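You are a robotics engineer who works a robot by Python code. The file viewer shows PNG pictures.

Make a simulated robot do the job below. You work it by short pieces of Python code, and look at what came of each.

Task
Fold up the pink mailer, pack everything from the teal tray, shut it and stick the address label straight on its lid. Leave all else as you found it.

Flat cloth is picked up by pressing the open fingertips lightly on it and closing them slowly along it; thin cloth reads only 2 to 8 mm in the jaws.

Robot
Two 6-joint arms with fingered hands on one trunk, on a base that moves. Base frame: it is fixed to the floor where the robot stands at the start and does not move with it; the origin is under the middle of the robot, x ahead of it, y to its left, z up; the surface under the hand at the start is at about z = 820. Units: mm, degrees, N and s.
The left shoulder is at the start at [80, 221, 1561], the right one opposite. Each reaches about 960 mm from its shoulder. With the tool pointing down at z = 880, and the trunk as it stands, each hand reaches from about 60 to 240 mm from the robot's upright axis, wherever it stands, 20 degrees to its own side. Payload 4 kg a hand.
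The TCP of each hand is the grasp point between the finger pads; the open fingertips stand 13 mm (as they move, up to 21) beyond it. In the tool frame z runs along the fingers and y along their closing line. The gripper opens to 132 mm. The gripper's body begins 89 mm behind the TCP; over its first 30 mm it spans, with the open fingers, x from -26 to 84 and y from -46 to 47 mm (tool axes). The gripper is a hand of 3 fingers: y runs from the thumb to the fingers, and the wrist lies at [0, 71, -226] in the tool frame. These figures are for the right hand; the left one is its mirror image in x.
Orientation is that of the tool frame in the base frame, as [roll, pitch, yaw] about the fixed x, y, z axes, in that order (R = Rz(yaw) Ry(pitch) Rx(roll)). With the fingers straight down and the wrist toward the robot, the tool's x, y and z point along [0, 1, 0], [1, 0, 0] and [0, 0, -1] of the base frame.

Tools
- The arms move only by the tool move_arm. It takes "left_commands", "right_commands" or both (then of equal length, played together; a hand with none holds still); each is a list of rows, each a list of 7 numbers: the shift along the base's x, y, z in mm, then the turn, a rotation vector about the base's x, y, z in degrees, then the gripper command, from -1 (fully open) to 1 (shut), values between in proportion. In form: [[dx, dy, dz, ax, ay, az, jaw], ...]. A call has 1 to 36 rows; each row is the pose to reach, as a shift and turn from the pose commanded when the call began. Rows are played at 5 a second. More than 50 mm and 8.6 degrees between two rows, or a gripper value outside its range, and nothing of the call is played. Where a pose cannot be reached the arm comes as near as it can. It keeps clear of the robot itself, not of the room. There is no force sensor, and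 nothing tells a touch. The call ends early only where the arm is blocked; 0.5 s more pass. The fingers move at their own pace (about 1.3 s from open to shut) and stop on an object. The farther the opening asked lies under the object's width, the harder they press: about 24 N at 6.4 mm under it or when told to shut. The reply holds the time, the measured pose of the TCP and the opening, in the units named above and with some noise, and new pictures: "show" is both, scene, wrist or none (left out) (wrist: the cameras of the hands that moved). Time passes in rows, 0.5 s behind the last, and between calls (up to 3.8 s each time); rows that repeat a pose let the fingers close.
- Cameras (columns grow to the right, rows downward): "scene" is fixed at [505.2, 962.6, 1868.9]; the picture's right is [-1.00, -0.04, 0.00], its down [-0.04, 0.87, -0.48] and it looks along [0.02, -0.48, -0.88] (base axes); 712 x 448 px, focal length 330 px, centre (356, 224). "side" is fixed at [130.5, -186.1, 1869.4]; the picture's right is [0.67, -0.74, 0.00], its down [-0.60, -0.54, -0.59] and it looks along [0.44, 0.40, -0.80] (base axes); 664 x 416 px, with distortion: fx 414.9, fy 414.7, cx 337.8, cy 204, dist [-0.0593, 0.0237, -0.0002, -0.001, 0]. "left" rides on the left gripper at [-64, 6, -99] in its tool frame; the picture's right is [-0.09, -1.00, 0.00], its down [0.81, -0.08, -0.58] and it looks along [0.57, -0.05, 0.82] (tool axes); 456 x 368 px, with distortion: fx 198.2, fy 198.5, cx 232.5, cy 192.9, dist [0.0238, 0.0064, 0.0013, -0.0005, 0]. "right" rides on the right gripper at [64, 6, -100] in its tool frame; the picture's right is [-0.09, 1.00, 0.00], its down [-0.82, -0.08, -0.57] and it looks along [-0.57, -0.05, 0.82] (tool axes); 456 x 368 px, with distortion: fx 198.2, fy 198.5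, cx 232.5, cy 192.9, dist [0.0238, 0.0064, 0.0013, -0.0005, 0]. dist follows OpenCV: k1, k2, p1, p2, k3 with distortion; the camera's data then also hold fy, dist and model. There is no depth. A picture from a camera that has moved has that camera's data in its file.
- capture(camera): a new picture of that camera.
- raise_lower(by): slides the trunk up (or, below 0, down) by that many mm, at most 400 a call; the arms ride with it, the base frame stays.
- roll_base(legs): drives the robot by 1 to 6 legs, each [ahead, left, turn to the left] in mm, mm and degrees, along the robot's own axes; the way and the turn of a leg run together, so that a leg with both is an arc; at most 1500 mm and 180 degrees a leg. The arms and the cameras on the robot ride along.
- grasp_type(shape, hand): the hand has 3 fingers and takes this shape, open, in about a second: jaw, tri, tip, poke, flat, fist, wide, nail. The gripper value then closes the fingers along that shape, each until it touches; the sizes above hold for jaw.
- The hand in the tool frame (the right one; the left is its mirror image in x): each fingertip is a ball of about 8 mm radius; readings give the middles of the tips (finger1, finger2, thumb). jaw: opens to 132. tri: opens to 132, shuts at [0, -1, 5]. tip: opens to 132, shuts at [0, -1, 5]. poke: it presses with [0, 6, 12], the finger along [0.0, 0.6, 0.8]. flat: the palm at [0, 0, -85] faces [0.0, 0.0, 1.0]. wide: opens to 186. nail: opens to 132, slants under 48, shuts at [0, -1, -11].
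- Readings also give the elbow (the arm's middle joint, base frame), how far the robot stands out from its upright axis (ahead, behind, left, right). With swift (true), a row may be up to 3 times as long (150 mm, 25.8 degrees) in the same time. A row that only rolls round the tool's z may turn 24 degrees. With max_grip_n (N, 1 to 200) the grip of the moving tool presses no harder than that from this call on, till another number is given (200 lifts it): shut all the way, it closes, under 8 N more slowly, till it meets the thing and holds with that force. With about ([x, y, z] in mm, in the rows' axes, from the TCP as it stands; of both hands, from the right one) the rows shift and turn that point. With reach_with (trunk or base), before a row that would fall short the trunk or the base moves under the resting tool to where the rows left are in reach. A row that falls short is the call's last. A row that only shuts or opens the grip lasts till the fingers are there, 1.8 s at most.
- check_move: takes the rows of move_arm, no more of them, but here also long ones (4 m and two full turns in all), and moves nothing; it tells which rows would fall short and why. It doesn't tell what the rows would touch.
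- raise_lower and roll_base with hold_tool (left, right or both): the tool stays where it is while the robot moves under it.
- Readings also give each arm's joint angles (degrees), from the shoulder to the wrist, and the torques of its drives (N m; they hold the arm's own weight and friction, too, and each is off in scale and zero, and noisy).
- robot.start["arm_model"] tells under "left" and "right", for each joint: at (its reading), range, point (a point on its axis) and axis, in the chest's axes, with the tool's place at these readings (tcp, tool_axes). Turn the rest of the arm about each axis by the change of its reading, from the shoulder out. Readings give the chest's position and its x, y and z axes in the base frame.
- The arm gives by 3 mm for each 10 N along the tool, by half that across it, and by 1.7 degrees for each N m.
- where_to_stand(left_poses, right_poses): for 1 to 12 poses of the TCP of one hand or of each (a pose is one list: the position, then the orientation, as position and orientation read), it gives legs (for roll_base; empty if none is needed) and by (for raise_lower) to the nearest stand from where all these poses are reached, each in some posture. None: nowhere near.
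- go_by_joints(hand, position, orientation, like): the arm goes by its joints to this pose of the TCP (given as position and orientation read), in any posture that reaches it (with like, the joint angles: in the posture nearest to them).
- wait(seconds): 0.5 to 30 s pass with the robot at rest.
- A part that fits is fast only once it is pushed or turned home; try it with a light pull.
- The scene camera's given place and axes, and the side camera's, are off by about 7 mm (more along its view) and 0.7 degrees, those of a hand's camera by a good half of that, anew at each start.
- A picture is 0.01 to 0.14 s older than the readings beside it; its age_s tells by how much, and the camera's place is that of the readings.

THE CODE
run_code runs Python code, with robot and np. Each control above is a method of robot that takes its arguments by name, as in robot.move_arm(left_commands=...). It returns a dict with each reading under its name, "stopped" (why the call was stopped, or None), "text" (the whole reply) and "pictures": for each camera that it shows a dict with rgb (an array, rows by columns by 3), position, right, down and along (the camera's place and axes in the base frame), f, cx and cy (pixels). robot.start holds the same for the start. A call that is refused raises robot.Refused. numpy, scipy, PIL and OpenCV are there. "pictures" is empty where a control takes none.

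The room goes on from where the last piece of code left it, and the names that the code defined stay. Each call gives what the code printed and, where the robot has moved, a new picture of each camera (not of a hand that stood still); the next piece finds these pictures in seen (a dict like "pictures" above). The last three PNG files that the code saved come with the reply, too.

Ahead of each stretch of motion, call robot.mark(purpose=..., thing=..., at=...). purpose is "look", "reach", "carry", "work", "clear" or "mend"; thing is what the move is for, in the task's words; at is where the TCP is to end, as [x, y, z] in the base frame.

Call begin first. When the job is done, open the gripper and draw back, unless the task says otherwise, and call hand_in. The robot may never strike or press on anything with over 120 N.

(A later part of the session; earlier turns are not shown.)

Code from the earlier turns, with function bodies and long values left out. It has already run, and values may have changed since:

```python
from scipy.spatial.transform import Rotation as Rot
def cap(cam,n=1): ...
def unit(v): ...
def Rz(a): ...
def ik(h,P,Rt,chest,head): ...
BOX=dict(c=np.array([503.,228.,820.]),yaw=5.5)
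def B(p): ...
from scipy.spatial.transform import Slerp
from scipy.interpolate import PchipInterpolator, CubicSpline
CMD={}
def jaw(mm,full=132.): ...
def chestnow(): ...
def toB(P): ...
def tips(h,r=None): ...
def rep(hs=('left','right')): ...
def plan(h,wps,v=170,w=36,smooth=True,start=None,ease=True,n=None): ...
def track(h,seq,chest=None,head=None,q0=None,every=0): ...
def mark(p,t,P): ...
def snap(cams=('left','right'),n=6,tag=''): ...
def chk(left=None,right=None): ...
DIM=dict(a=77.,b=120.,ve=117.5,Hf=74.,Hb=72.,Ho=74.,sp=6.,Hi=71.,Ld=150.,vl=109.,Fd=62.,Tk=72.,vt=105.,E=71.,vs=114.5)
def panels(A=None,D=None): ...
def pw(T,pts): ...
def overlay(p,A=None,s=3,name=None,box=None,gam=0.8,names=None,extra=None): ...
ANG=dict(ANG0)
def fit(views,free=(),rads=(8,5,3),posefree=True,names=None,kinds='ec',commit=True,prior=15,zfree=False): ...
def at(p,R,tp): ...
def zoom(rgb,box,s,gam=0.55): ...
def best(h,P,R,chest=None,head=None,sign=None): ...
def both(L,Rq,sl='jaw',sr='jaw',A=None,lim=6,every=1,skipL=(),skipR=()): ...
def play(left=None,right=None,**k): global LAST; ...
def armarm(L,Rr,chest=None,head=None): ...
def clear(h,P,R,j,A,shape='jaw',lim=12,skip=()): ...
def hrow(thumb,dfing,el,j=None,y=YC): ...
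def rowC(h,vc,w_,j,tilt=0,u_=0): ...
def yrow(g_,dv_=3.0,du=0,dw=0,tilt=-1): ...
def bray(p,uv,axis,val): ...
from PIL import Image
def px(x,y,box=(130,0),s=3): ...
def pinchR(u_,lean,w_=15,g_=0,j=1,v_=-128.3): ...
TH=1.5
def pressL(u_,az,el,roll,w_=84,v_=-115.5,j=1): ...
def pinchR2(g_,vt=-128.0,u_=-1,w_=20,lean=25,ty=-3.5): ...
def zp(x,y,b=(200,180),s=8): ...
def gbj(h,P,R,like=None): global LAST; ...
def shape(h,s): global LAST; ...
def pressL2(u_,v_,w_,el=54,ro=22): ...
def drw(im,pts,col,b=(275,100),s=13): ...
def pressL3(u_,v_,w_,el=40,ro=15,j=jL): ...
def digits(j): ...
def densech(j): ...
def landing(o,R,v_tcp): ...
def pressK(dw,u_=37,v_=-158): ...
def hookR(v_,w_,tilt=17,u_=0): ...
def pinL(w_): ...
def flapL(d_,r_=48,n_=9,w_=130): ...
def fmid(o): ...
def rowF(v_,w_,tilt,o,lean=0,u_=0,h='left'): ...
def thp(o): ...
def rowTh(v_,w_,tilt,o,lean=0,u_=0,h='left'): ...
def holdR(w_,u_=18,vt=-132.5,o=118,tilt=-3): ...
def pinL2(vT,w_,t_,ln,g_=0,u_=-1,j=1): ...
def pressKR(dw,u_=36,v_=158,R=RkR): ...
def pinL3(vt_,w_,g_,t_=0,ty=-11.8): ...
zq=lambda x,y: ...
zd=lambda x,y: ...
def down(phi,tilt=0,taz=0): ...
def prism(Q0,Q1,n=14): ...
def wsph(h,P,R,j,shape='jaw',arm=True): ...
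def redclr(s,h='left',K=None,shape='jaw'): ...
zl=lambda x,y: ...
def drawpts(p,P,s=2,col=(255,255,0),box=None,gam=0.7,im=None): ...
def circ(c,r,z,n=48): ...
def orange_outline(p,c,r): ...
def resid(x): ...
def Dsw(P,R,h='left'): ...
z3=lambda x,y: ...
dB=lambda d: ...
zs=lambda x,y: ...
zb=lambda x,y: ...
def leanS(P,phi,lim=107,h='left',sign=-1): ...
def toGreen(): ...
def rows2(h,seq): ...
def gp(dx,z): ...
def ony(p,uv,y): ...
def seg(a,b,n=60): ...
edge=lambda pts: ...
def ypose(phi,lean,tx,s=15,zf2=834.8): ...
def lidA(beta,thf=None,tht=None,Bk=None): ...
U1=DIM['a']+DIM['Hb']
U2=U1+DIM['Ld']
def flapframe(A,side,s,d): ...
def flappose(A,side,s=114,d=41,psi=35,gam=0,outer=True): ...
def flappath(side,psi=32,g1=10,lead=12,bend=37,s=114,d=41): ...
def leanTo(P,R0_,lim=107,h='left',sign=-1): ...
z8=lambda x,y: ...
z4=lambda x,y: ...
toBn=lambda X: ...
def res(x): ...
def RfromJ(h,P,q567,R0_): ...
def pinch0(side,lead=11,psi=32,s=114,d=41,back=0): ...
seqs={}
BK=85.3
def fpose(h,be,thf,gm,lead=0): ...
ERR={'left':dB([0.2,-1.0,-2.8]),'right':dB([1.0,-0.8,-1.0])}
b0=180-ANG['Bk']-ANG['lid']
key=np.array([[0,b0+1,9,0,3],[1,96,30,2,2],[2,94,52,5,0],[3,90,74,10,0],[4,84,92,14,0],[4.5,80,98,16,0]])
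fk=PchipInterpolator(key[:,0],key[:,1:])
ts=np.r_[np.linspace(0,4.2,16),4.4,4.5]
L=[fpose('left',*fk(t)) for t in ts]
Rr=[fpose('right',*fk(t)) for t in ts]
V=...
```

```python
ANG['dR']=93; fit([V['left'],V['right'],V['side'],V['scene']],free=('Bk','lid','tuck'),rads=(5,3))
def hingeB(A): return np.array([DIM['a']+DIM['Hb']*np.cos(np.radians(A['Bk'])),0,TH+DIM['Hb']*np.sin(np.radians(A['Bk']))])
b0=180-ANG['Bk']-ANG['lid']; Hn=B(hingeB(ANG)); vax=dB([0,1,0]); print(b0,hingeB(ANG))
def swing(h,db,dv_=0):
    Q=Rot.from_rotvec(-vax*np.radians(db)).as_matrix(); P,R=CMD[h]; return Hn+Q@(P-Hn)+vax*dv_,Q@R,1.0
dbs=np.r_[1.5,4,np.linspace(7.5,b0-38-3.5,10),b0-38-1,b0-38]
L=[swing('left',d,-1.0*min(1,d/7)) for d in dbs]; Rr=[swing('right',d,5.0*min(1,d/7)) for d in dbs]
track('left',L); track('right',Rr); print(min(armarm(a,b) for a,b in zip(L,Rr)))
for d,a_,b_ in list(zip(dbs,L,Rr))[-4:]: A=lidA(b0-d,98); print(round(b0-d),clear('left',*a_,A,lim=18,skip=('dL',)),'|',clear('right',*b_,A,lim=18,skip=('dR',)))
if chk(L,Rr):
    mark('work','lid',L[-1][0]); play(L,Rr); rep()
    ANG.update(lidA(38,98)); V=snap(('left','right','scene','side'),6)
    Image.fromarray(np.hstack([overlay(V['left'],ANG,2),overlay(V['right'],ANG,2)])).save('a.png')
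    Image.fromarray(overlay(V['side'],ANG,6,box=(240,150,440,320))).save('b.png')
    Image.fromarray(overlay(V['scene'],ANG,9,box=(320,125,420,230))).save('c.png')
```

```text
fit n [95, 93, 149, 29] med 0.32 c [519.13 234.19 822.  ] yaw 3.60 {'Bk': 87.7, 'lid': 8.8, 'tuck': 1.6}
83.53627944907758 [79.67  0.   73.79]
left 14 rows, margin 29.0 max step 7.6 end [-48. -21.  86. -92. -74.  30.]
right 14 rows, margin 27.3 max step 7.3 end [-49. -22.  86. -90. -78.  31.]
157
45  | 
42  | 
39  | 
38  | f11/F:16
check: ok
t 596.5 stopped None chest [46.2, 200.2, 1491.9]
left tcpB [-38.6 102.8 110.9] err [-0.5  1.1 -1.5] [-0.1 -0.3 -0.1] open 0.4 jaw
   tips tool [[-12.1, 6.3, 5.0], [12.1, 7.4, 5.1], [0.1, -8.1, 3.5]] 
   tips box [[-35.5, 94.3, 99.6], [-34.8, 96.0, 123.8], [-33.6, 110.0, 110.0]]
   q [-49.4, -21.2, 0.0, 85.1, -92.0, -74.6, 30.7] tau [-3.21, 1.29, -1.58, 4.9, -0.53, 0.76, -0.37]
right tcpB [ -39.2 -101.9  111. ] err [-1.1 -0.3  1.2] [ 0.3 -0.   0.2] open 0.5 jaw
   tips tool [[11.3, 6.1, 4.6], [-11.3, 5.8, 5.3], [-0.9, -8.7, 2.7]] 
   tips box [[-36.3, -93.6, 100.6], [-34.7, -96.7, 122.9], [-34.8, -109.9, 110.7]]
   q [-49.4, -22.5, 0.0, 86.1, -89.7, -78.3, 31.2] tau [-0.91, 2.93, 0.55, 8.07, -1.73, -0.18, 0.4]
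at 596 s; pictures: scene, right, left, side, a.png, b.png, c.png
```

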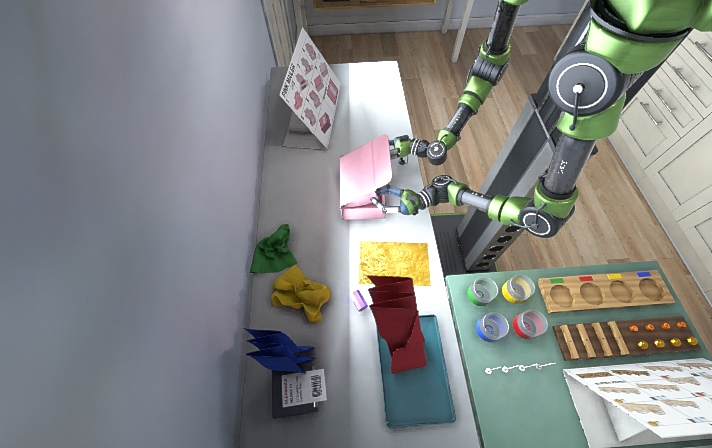

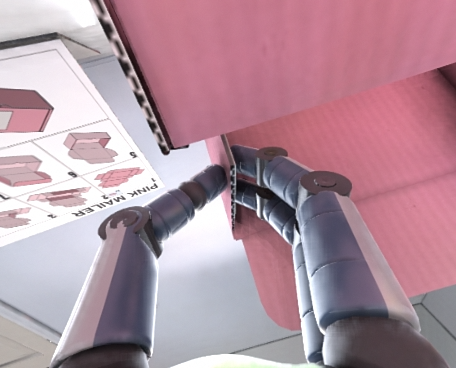

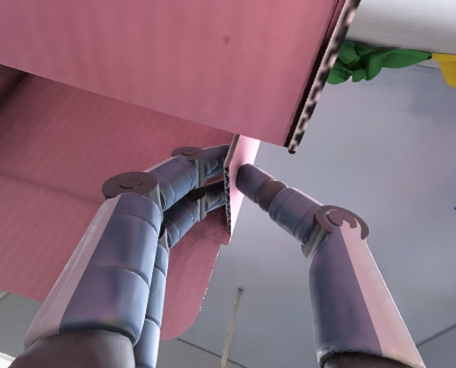

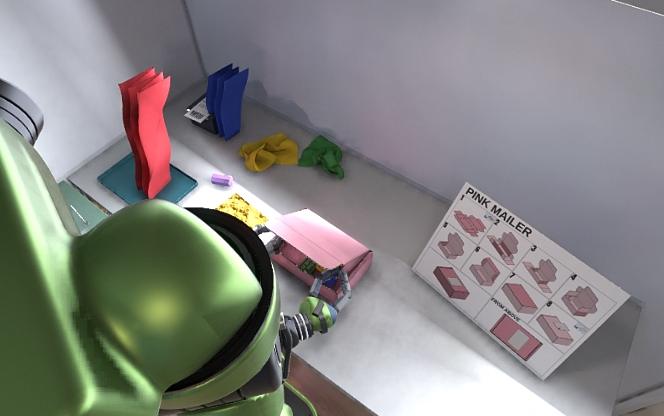

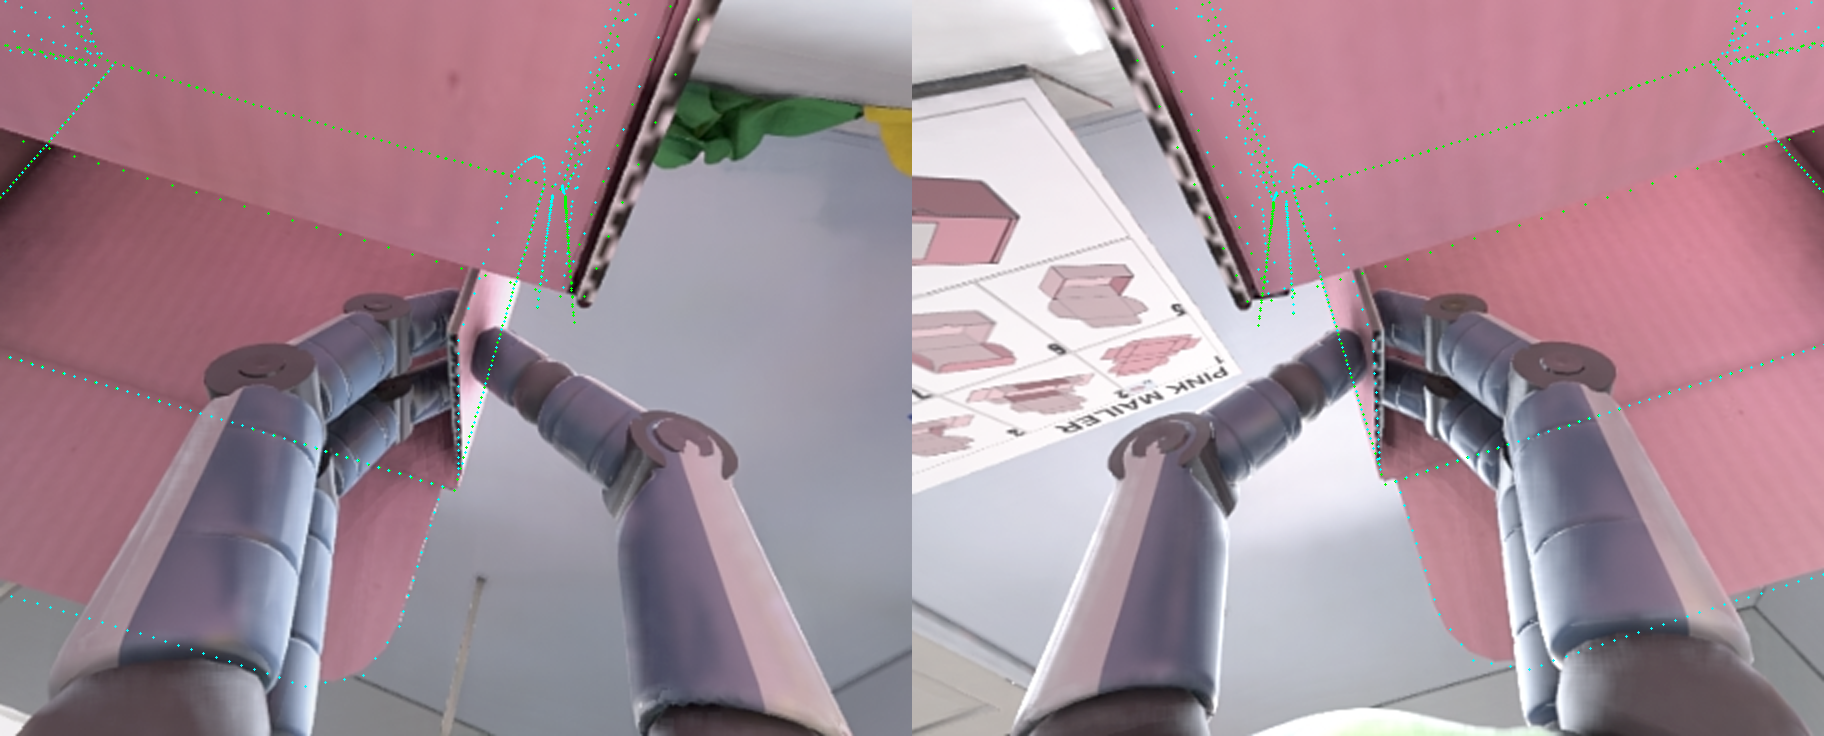

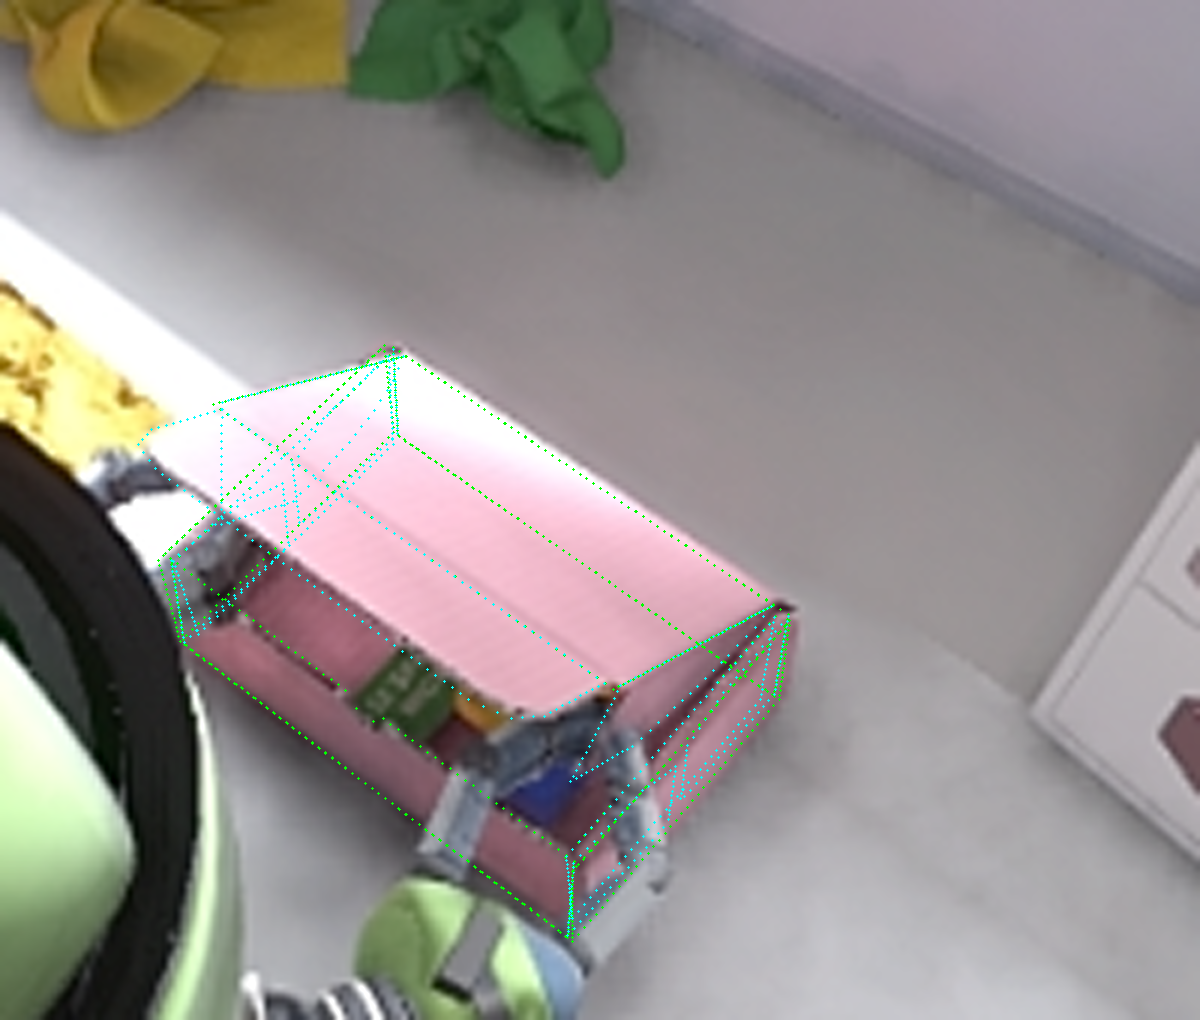

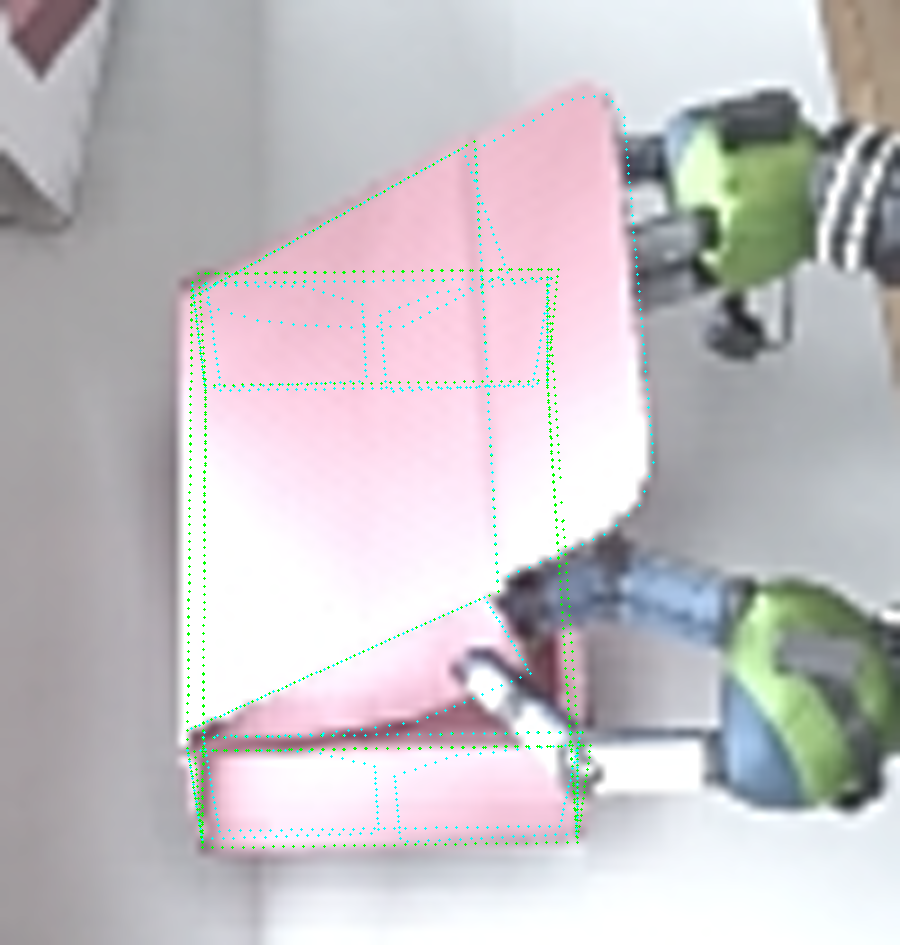

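```python
fit([V['left'],V['right'],V['side'],V['scene']],free=('Bk','lid','tuck','F'),rads=(8,5,3))
def Rfront(el,yaw=0,roll=0):
    """box frame: tool z toward +u, dipped by el, yawed; roll 0 fingers on top"""
    z=np.array([np.cos(np.radians(el))*np.cos(np.radians(yaw)),np.cos(np.radians(el))*np.sin(np.radians(yaw)),-np.sin(np.radians(el))])
    y=unit(np.array([0,0,1.])-z*z[2]); y=Rot.from_rotvec(z*np.radians(roll)).apply(y); return np.c_[np.cross(y,z),y,z]
for roll in (0,180):
  for el,yaw in ((20,0),(30,0),(40,0),(25,12),(25,-12)):
    for vv in (-50,-10):
        o=[]
        for p in ((-85,vv,195),(-82,vv,90)):
            P,R=at(p,Rfront(el,yaw,roll),(0,0,5)); o.append([np.round(q[[0,1,3,4,5,6]]).astype(int).tolist() for m,q in sorted(ik('right',P,R,*chestnow()),key=lambda a:a[1][5])])
        print(roll,el,yaw,vv,o[0][0],o[1][0],'| pos',o[0][1][3:],o[1][1][3:])
```

```text
fit n [42, 45, 78, 52] med 0.29 c [498.8  232.37 822.  ] yaw 4.51 {'Bk': 71.3, 'lid': 69.2, 'tuck': 2.5, 'F': 106.6}
0 20 0 -50 [-59, -30, 128, -26, -84, 59] [-58, -28, 110, -27, -68, 66] | pos [154, 84, -121] [153, 68, -114]
0 20 0 -10 [-64, -24, 125, -27, -88, 63] [-63, -22, 106, -28, -72, 70] | pos [153, 88, -117] [152, 72, -110]
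0 30 0 -50 [-52, -26, 132, -16, -93, 51] [-51, -26, 114, -16, -76, 55] | pos [164, 93, -129] [164, 76, -125]
0 30 0 -10 [-58, -21, 128, -17, -96, 55] [-57, -21, 111, -17, -79, 60] | pos [163, 96, -125] [163, 79, -120]
0 40 0 -50 [-45, -22, 133, -7, -104, 44] [-45, -23, 116, -7, -86, 46] | pos [173, 104, -136] [173, 86, -134]
0 40 0 -10 [-51, -17, 129, -8, -107, 50] [-51, -18, 113, -8, -89, 52] | pos [172, 107, -130] [172, 89, -128]
0 25 12 -50 [-47, -33, 133, -15, -80, 37] [-47, -31, 114, -16, -64, 41] | pos [165, 80, -143] [164, 64, -139]
0 25 12 -10 [-55, -27, 130, -17, -84, 43] [-54, -26, 112, -18, -68, 48] | pos [163, 84, -137] [162, 68, -132]
0 25 -12 -50 [-60, -22, 127, -24, -96, 69] [-59, -22, 109, -24, -80, 75] | pos [156, 96, -111] [156, 80, -105]
0 25 -12 -10 [-64, -17, 122, -24, -99, 72] [-63, -17, 105, -24, -83, 78] | pos [156, 99, -108] [156, 83, -102]
180 20 0 -50 [-73, -29, 106, -114, -80, -71] [-72, -22, 81, -116, -86, -56] | pos [66, 80, 109] [64, 86, 124]
180 20 0 -10 [-76, -24, 102, -113, -82, -75] [-75, -16, 78, -114, -88, -58] | pos [67, 82, 105] [66, 88, 122]
180 30 0 -50 [-71, -31, 114, -103, -74, -79] [-70, -25, 92, -107, -77, -63] | pos [77, 74, 101] [73, 77, 117]
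180 30 0 -10 [-74, -25, 110, -102, -76, -83] [-73, -20, 88, -105, -80, -66] | pos [78, 76, 97] [75, 80, 114]
180 40 0 -50 [-67, -31, 121, -90, -68, -89] [-66, -27, 100, -97, -68, -72] | pos [90, 68, 91] [83, 68, 108]
180 40 0 -10 [-71, -25, 117, -90, -72, -92] [-70, -22, 97, -95, -72, -74] | pos [90, 72, 88] [85, 72, 106]
180 25 12 -50 [-63, -37, 113, -117, -60, -63] [-62, -29, 90, -125, -67, -48] | pos [63, 60, 117] [55, 67, 132]
180 25 12 -10 [-69, -31, 110, -113, -63, -69] [-68, -24, 87, -120, -70, -53] | pos [67, 63, 111] [60, 70, 127]
180 25 -12 -50 [-74, -23, 106, -105, -90, -82] [-74, -17, 82, -105, -93, -65] | pos [75, 90, 98] [75, 93, 115]
180 25 -12 -10 [-77, -17, 101, -105, -91, -84] [-76, -11, 78, -104, -95, -67] | pos [75, 91, 96] [76, 95, 113]
at 596 s; pictures: none, as the robot has not moved
```

```python
BOX.update(c=np.array([519.13,234.19,822.]),yaw=3.6); ANG.update(F=92,Bk=86,lid=180-86-39,tuck=1.6,dL=98,dR=98)
S7=cap('scene',10); S7['cam']='scene'; D7=cap('side',10); D7['cam']='side'
fit([V['left'],V['right'],D7,S7],free=('lid','tuck'),rads=(5,3))
Image.fromarray(np.hstack([overlay(V['left'],ANG,2),overlay(V['right'],ANG,2)])).save('a.png')
Image.fromarray(overlay(D7,ANG,8,box=(250,195,390,320))).save('b.png')
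Image.fromarray(overlay(S7,ANG,10,box=(325,125,410,230))).save('c.png')
print(180-ANG['Bk']-ANG['lid'])
```

```text
fit n [37, 42, 79, 53] med 0.23 c [518.92 233.35 822.  ] yaw 4.15 {'lid': 55.7, 'tuck': 1.1}
38.296968111944196
at 596 s; pictures: a.png, b.png, c.png
```

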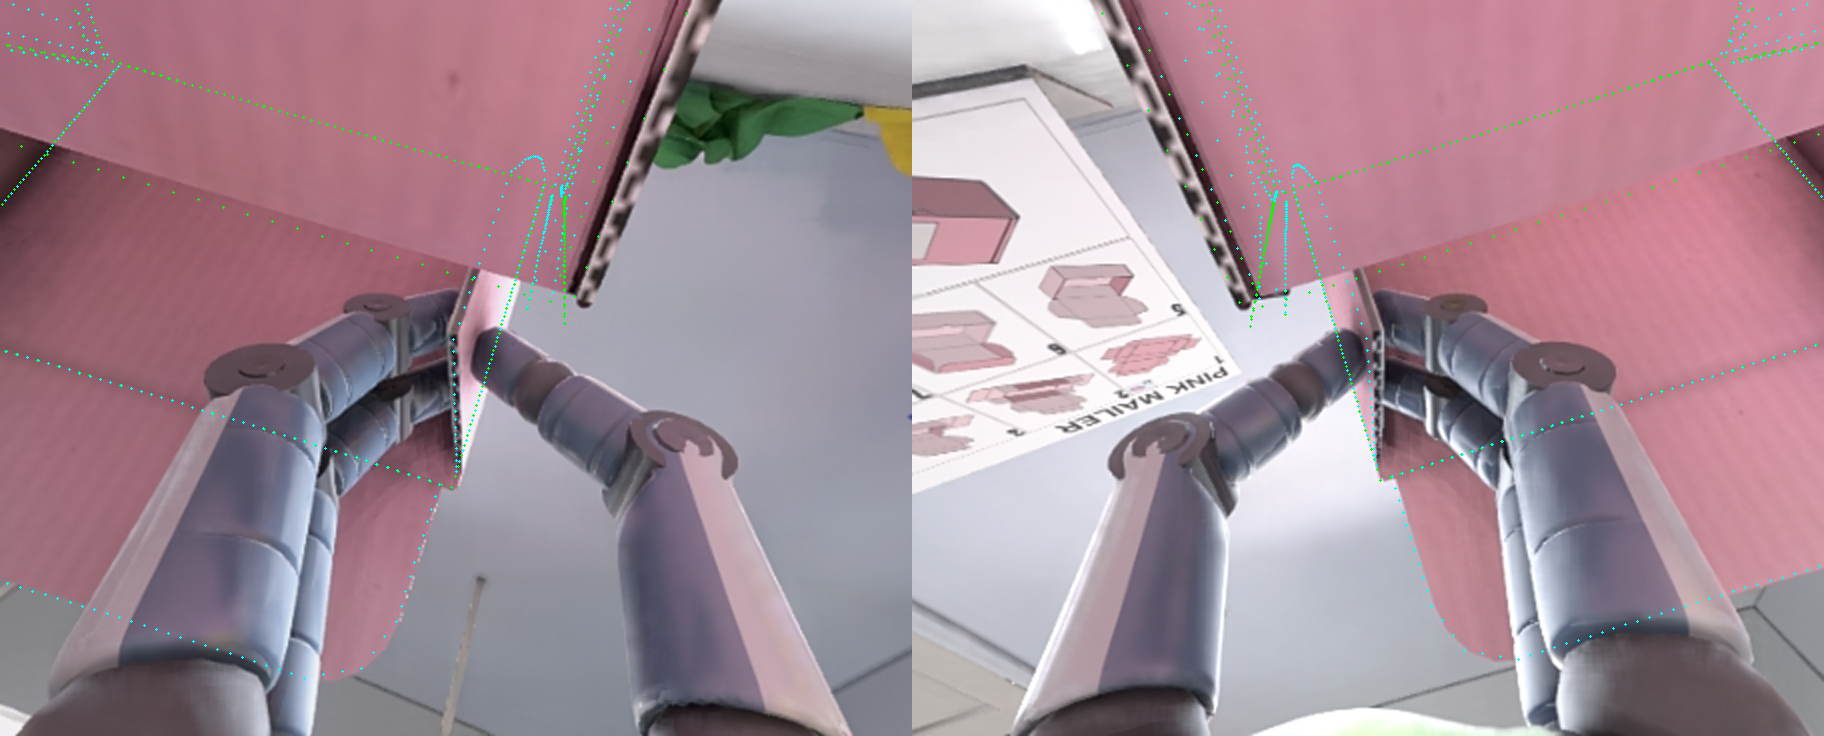

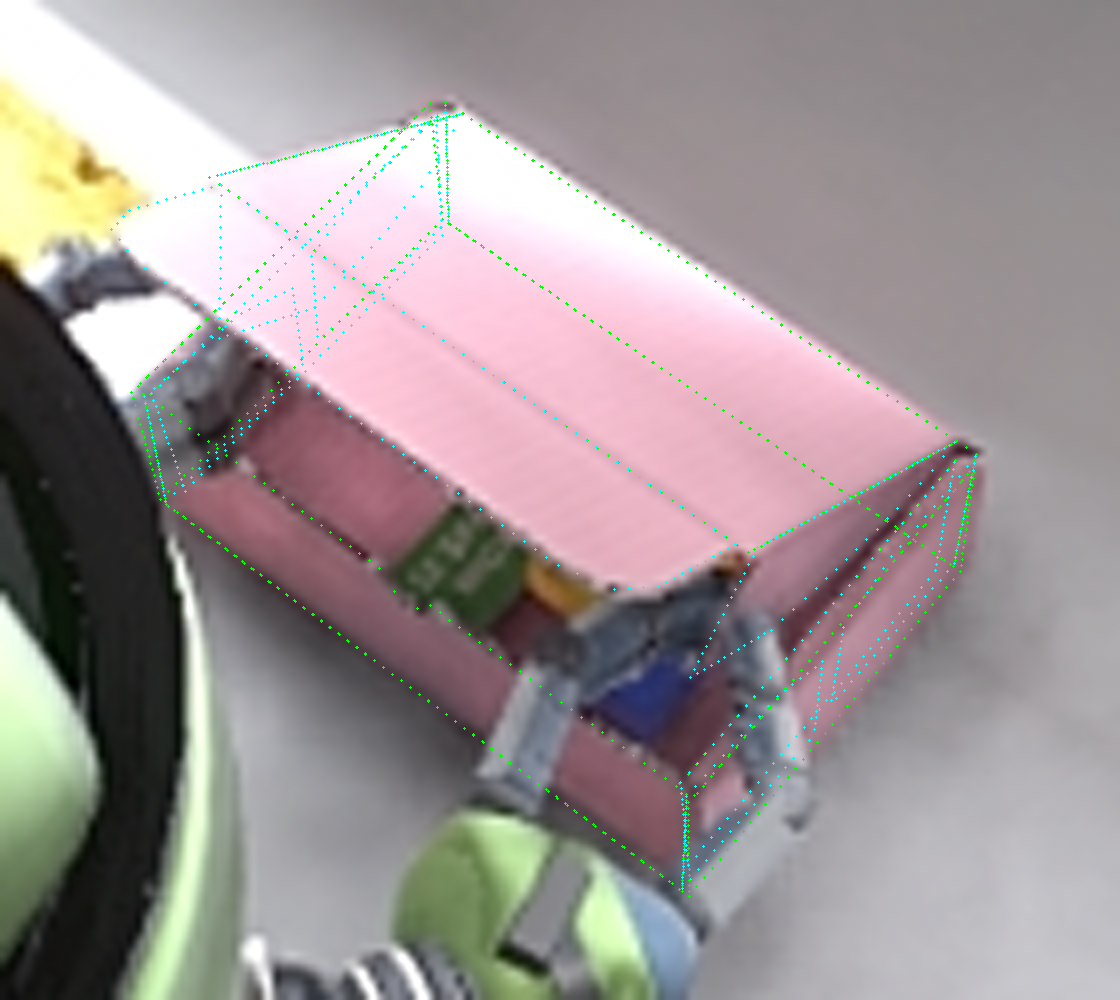

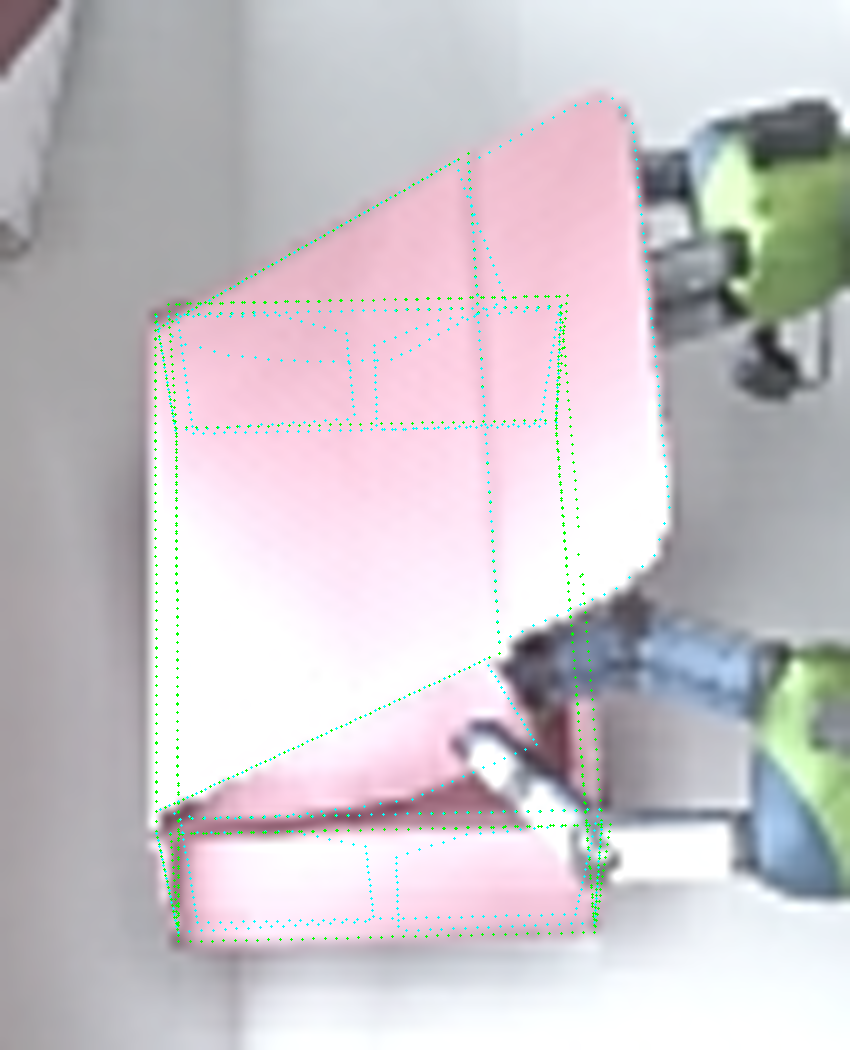

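```python
ANG['dR']=89
def tuckpt(A,r,v,off=0.):
    T=panels(A)['tuck'][0]; return pw(T,[(U2+r,v,-0.75-off)])[0]+[0,0,TH]
VT=-40
Pt,Rt=at(tuckpt(ANG,56,VT),Rfront(24),(0,-0.5,4.5)); print(toB(Pt))
P0,R0_=CMD['right']; sl=Slerp([0,1],Rot.from_matrix([R0_,Rt]))
R1=[(P0+dB([0,-3,0]),R0_,jaw(14))]
R1+=plan('right',[(P0+dB([0,-3,0])+R0_@[0,0,-42.],R0_,jaw(16),100),(B([-112,-108,150]),sl(0.3).as_matrix(),jaw(24)),(B([-125,-75,205]),sl(0.8).as_matrix(),jaw(30)),(Pt+Rt@[0,0,-32.],Rt,jaw(30))],v=150,w=40,start=R1[-1])
R2=plan('right',[(Pt,Rt,jaw(22))],v=60,start=R1[-1])
track('right',R1+R2,every=3); both(None,R1+R2,lim=9); print([armarm(CMD['left'],s) for s in R1+R2]); ok=chk(None,R1+R2)
```

```text
[-82.63 -40.   202.27]
right 0 [-48. -22.  85. -90. -78.  31.] m 37
right 3 [-59. -26.  89. -84. -87.  34.] m 28
right 6 [-68. -31. 105. -64. -95.  39.] m 20
right 9 [-68. -32. 119. -49. -96.  46.] m 19
right 12 [-64. -31. 129. -35. -95.  52.] m 18
right 15 [-58. -27. 132. -22. -92.  57.] m 15
right 18 [-53. -25. 129. -21. -89.  52.] m 18
right 19 [-52. -24. 128. -20. -88.  51.] m 19
right 20 rows, margin 15.2 max step 7.4 end [-52. -24. 128. -20. -88.  51.]
hand-hand min (64, 'wrist', 'wrist') row 0 of 20
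  left 0 thtip/dL:-3 th2/dL:1 f2tip/dL:1 f1tip/dL:1 f22/dL:2 f12/dL:2
  right 0 thtip/dR:-2 th2/dR:1
  right 1 thtip/dR:1 th2/dR:4
[160, 163, 170, 172, 169, 171, 179, 189, 201, 201, 200, 199, 199, 197, 194, 193, 193, 193, 193, 193]
check: ok
at 596 s; pictures: scene, side
```

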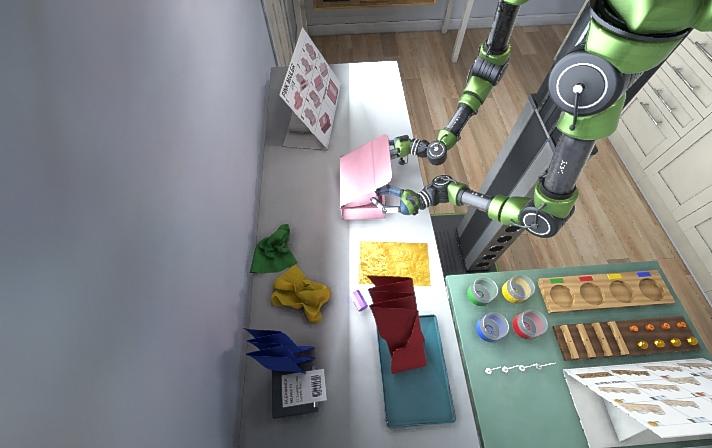

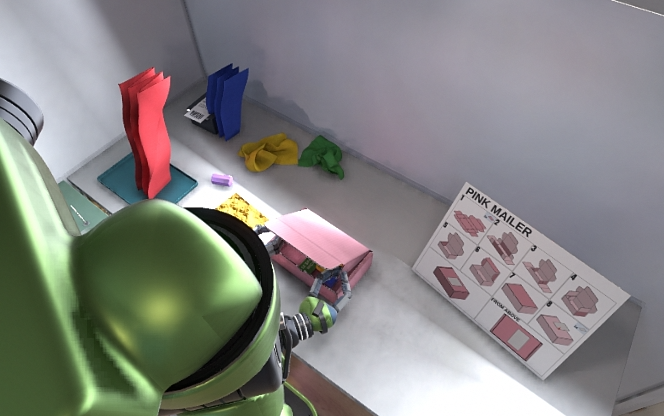

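```python
PL,RL=CMD['left']; L=[(PL+dB([0,3.5,0]),RL,1.0),(PL+dB([0,7,0]),RL,1.0)]
o_=dB([0,-8.5,0])
R1=[(P0+o_/2,R0_,1.0),(P0+o_,R0_,1.0),(P0+o_,R0_,jaw(16))]
R1+=plan('right',[(P0+o_+R0_@[0,0,-42.],R0_,jaw(16),100),(B([-112,-111,150]),sl(0.3).as_matrix(),jaw(24)),(B([-125,-76,205]),sl(0.8).as_matrix(),jaw(30)),(Pt+Rt@[0,0,-32.],Rt,jaw(30))],v=150,w=40,start=R1[-1])
ANG['dL']=ANG['dR']=87.5
both(L,R1,lim=7)
if chk(L,R1):
    mark('reach','tuck of the lid',Pt); play(L,R1); rep()
    V=snap(('left','right','scene','side'),6)
    fit([V['left'],V['right'],V['side'],V['scene']],free=('lid','tuck'),rads=(6,4,3))
    Image.fromarray(np.hstack([overlay(V['left'],ANG,2),overlay(V['right'],ANG,2)])).save('a.png')
    Image.fromarray(overlay(V['side'],ANG,8,box=(250,195,390,320))).save('b.png')
    Image.fromarray(overlay(V['scene'],ANG,10,box=(325,125,410,230))).save('c.png')
```

```text
hand-hand min (68, 'wrist', 'wrist') row 0 of 18
  left 0 thtip/dL:-7 th2/dL:-4 f2tip/dL:4 f22/dL:4
  left 1 thtip/dL:-3 th2/dL:-0 f2tip/dL:0 f22/dL:1 f1tip/dL:4 f12/dL:4
  right 0 thtip/dR:-8 th2/dR:-6 f2tip/dR:5 f22/dR:6
  right 1 thtip/dR:-4 th2/dR:-1 f2tip/dR:1 f22/dR:2 f1tip/dR:5 f12/dR:6
  right 2 thtip/dR:4 th2/dR:6
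  right 3 thtip/dR:6 f2tip/dR:7
check: ok
t 602.0 stopped None chest [46.0, 200.0, 1491.9]
left tcpB [-36.6 109.9 109.3] err [ 0.3  0.  -3.1] [ 0.1 -0.  -0.1] open 0.5 jaw
   tips tool [[-11.4, 5.7, 5.3], [12.7, 7.8, 5.3], [0.1, -8.1, 3.5]] 
   tips box [[-33.1, 101.9, 98.6], [-32.6, 102.6, 122.8], [-31.4, 117.0, 108.4]]
   q [-48.0, -21.8, 0.0, 85.3, -92.7, -73.3, 30.8] tau [-1.16, 0.05, -1.48, 5.37, -0.39, -0.1, -0.14]
right tcpB [-111.1  -40.6  214.8] err [ 0.8 -0.6 -0.5] [ 0.1  0.1 -0.1] open 27.7 jaw
   tips tool [[11.6, 23.0, 5.5], [-12.7, 23.4, 5.8], [0.0, -24.1, 5.0]] 
   tips box [[-96.6, -29.1, 233.6], [-96.2, -53.4, 233.8], [-116.3, -40.6, 190.8]]
   q [-58.9, -27.3, 0.0, 132.4, -22.3, -91.5, 57.3] tau [-0.48, 0.68, 0.81, 7.44, -0.64, 0.35, 0.05]
fit n [45, 74, 87, 54] med 0.33 c [518.23 234.15 822.  ] yaw 4.91 {'lid': 55.9, 'tuck': 3.0}
at 602 s; pictures: scene, right, left, side, a.png, b.png, c.png
```

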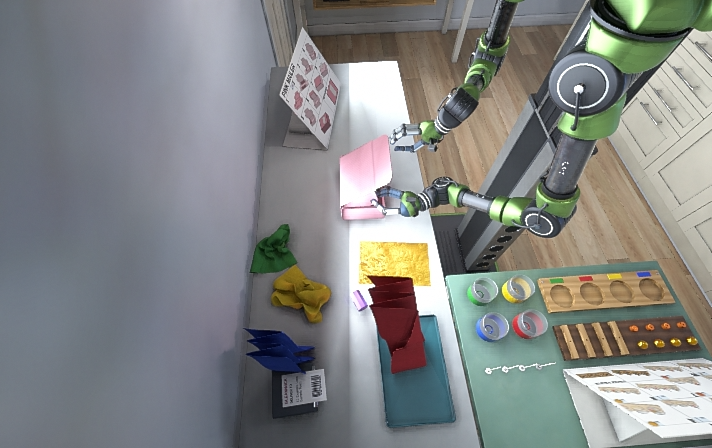

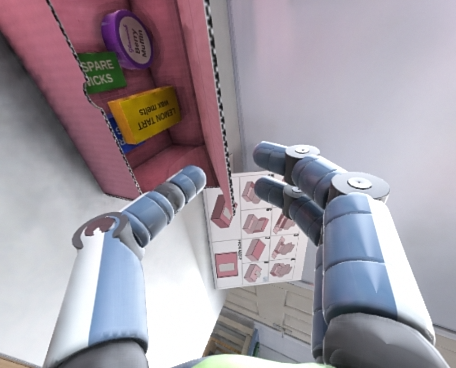

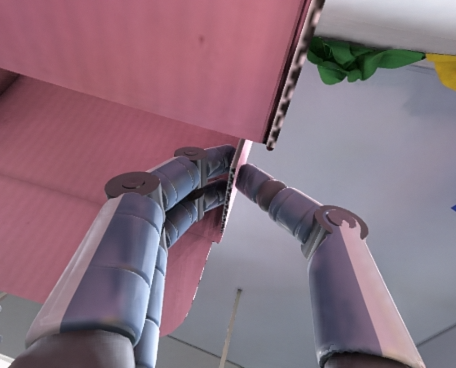

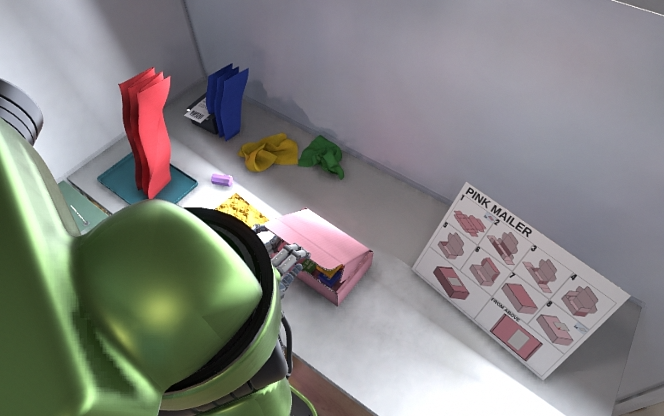

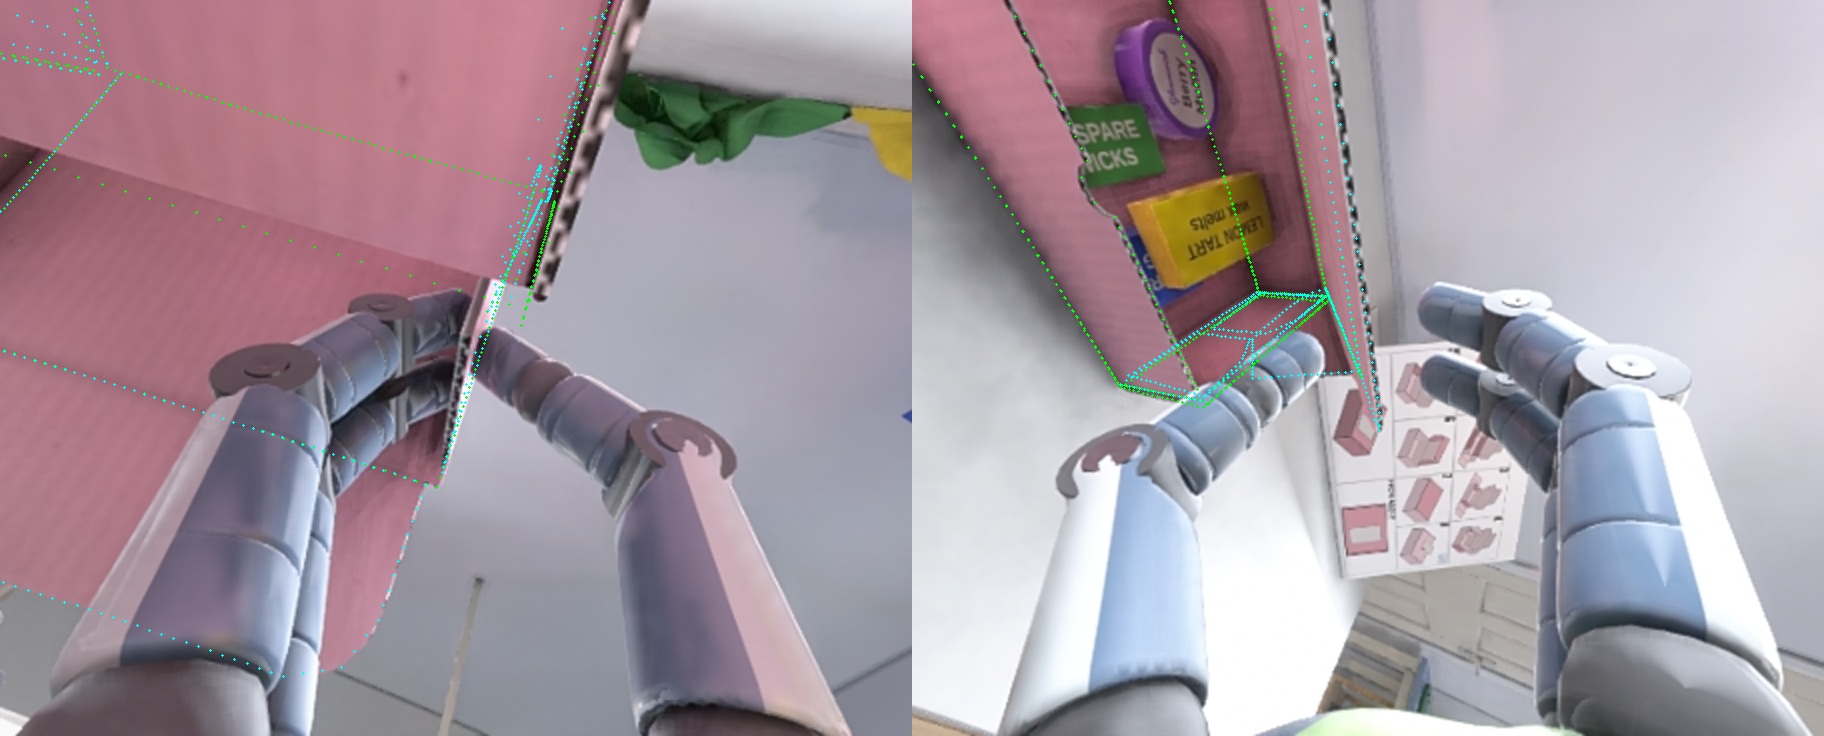

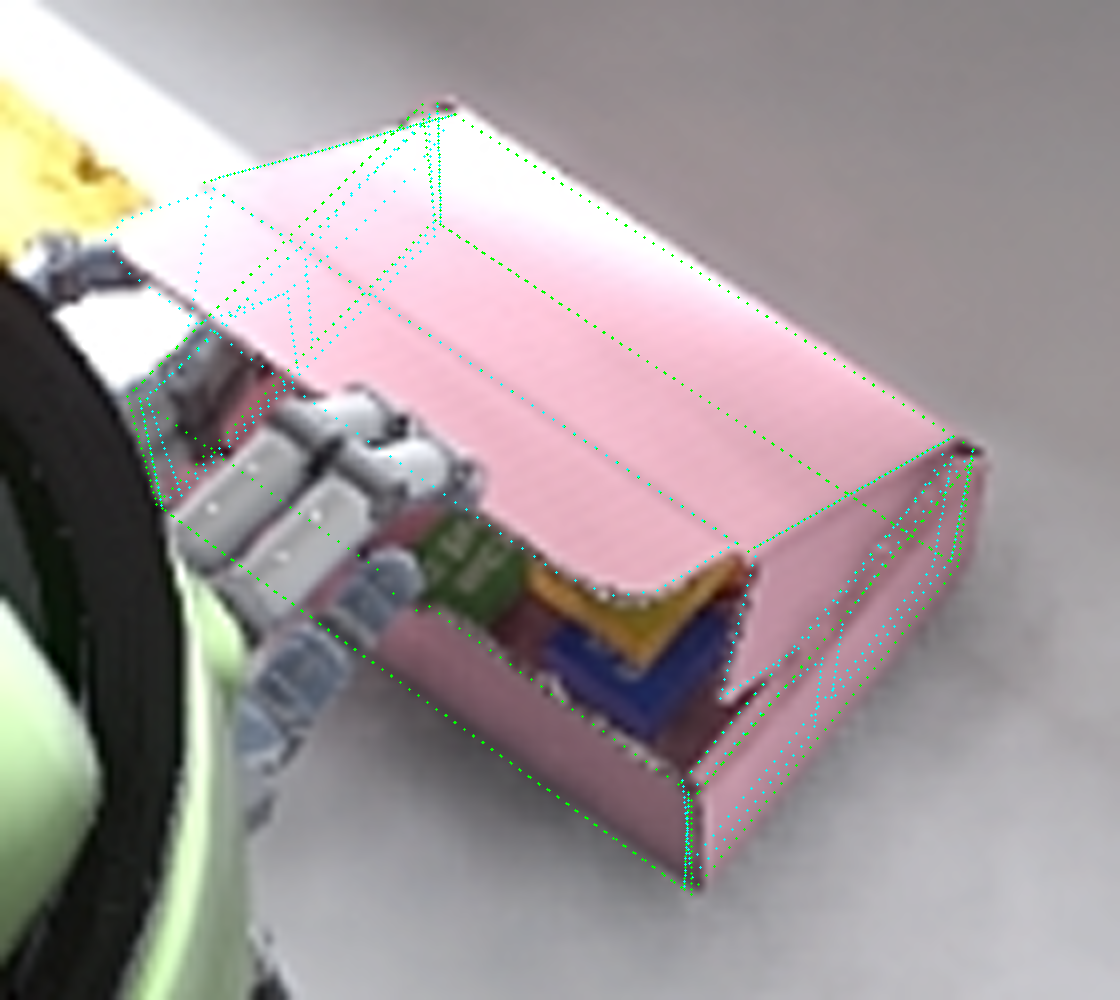

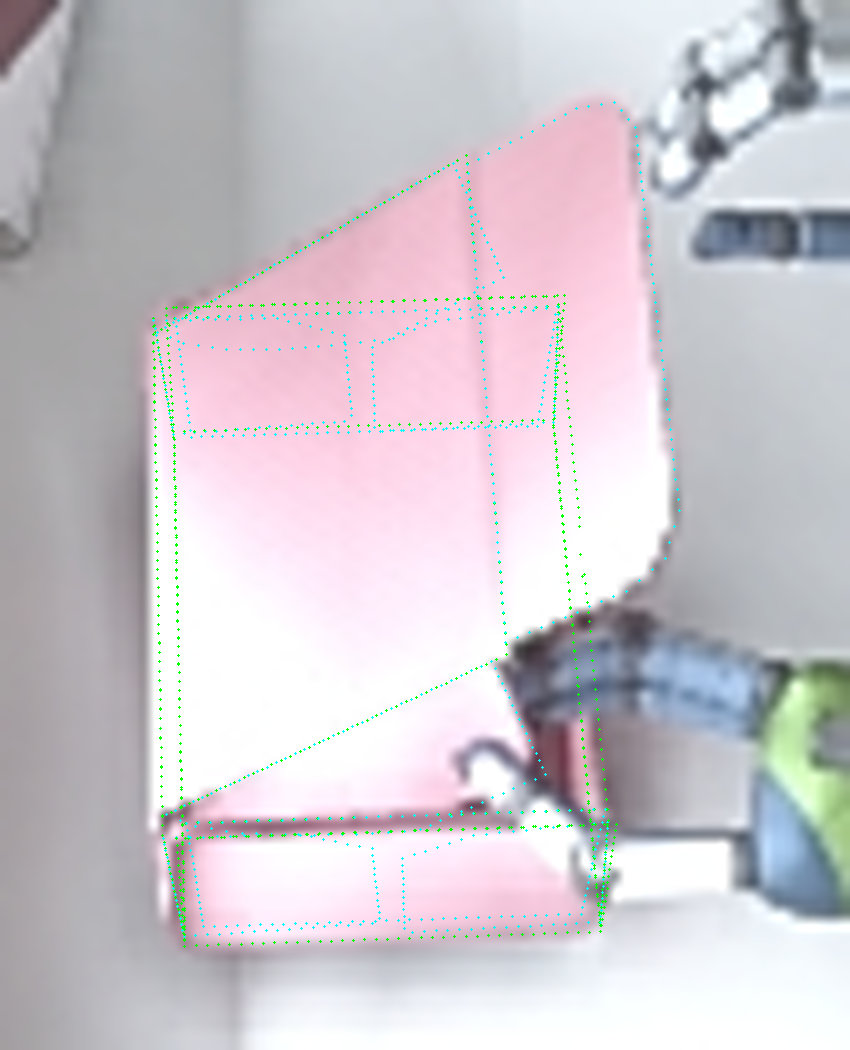

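```python
eR=dB([0.8,-0.5,-0.6])
Pt,Rt=at(tuckpt(ANG,56.5,VT),Rfront(24),(0,-0.5,4.5)); Pt=Pt-eR
R2=plan('right',[(Pt,Rt,jaw(18))],v=60)+[(Pt,Rt,1.0)]
Rbs=down(BOX['yaw']-90+9,12,BOX['yaw']+90+9); tpo=np.array([[-12.2,38,5],[0,-38.5,4.]])
Pbs=B([95,-12,57])-Rbs@tpo.mean(0); print(np.round([toB(Pbs+Rbs@t) for t in tpo],1),Dsw(Pbs,Rbs),np.round(best('left',Pbs,Rbs,sign=-1)[1]))
PL,RL=CMD['left']; sl=Slerp([0,1],Rot.from_matrix([RL,Rbs]))
L=[(PL+dB([0,1,0]),RL,jaw(16))]
L+=plan('left',[(PL+dB([0,1,0])+RL@[0,0,-40.],RL,jaw(16),100),(B([-88,160,128]),sl(0.15).as_matrix(),None),(B([-30,185,165]),sl(0.5).as_matrix(),jaw(30)),(B([70,110,175]),sl(0.82).as_matrix(),jaw(50)),(Pbs+dB([8,12,62]),Rbs,jaw(60)),(Pbs+dB([5,0,8]),Rbs,None,130),(Pbs,Rbs,None,40)],v=220,w=40,start=L[-1])
track('left',L,every=3); both(L,[R2[-1]],lim=14,skipR=('tuck',)); print([armarm(s,R2[-1]) for s in L]); print([redclr(s)[0] for s in L[::3]]); ok=chk(L,[R2[-1]])
```

```text
[[ 94.8 -50.   64.5]
 [ 95.2  26.   49.5]] 681 [ -28.   32.    0.   51.  -23. -100.  -54.]
left 0 [-46. -22.  86. -93. -72.  31.] m 43
left 3 [-54. -28.  91. -88. -78.  30.] m 37
left 6 [-33. -37. 116. -66. -61.  -9.] m 29
left 9 [-17. -24. 125. -38. -75. -54.] m 22
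left 12 [ -19.    4.  108.  -33. -104.  -69.] m 11
left 15 [ -26.   26.   74.  -27. -111.  -63.] m 4
left 18 [ -28.   33.   52.  -23. -101.  -55.] m 14
left 20 [ -28.   32.   51.  -23. -100.  -54.] m 15
left 21 rows, margin 3.4 max step 18.0 end [ -28.   32.   51.  -23. -100.  -54.]
hand-hand min (90, 'wrist', 'cam') row 8 of 21
  left 0 thtip/dL:5 f2tip/dL:7 f22/dL:8 th2/dL:8 f1tip/dL:11 f12/dL:11
  left 1 thtip/dL:6 f2tip/dL:6 f22/dL:8 th2/dL:9 f1tip/dL:10 f12/dL:10
  left 2 f1tip/dL:11 thtip/dL:12 f2tip/dL:13
  left 17 thtip/Bk:12 thtip/lid:12 th2/lid:13 th2/Bk:14
  left 18 th2/Bk:6 th2/lid:7 f1tip/Bk:9 f1tip/lid:9 th1/lid:9 f12/Bk:10 th1/Bk:10 thtip/Bk:10 f12/lid:10
  left 19 th1/Bk:2 th1/lid:3 th2/Bk:3 th2/lid:3 f12/Bk:5 f12/lid:6 f1tip/Bk:6 thtip/Bk:7 f1tip/lid:8
  left 20 th1/Bk:-0 th1/lid:-0 th2/Bk:0 th2/lid:2 f12/Bk:3 f12/lid:3 f1tip/Bk:4 thtip/Bk:5 f1tip/lid:7 f11/lid:13 f11/Bk:14
[197, 201, 209, 211, 209, 203, 198, 200, 208, 217, 218, 215, 211, 205, 194, 183, 179, 177, 175, 175, 174]
[351, 346, 288, 256, 287, 331, 341]
check: ok
at 602 s; pictures: scene, side
```

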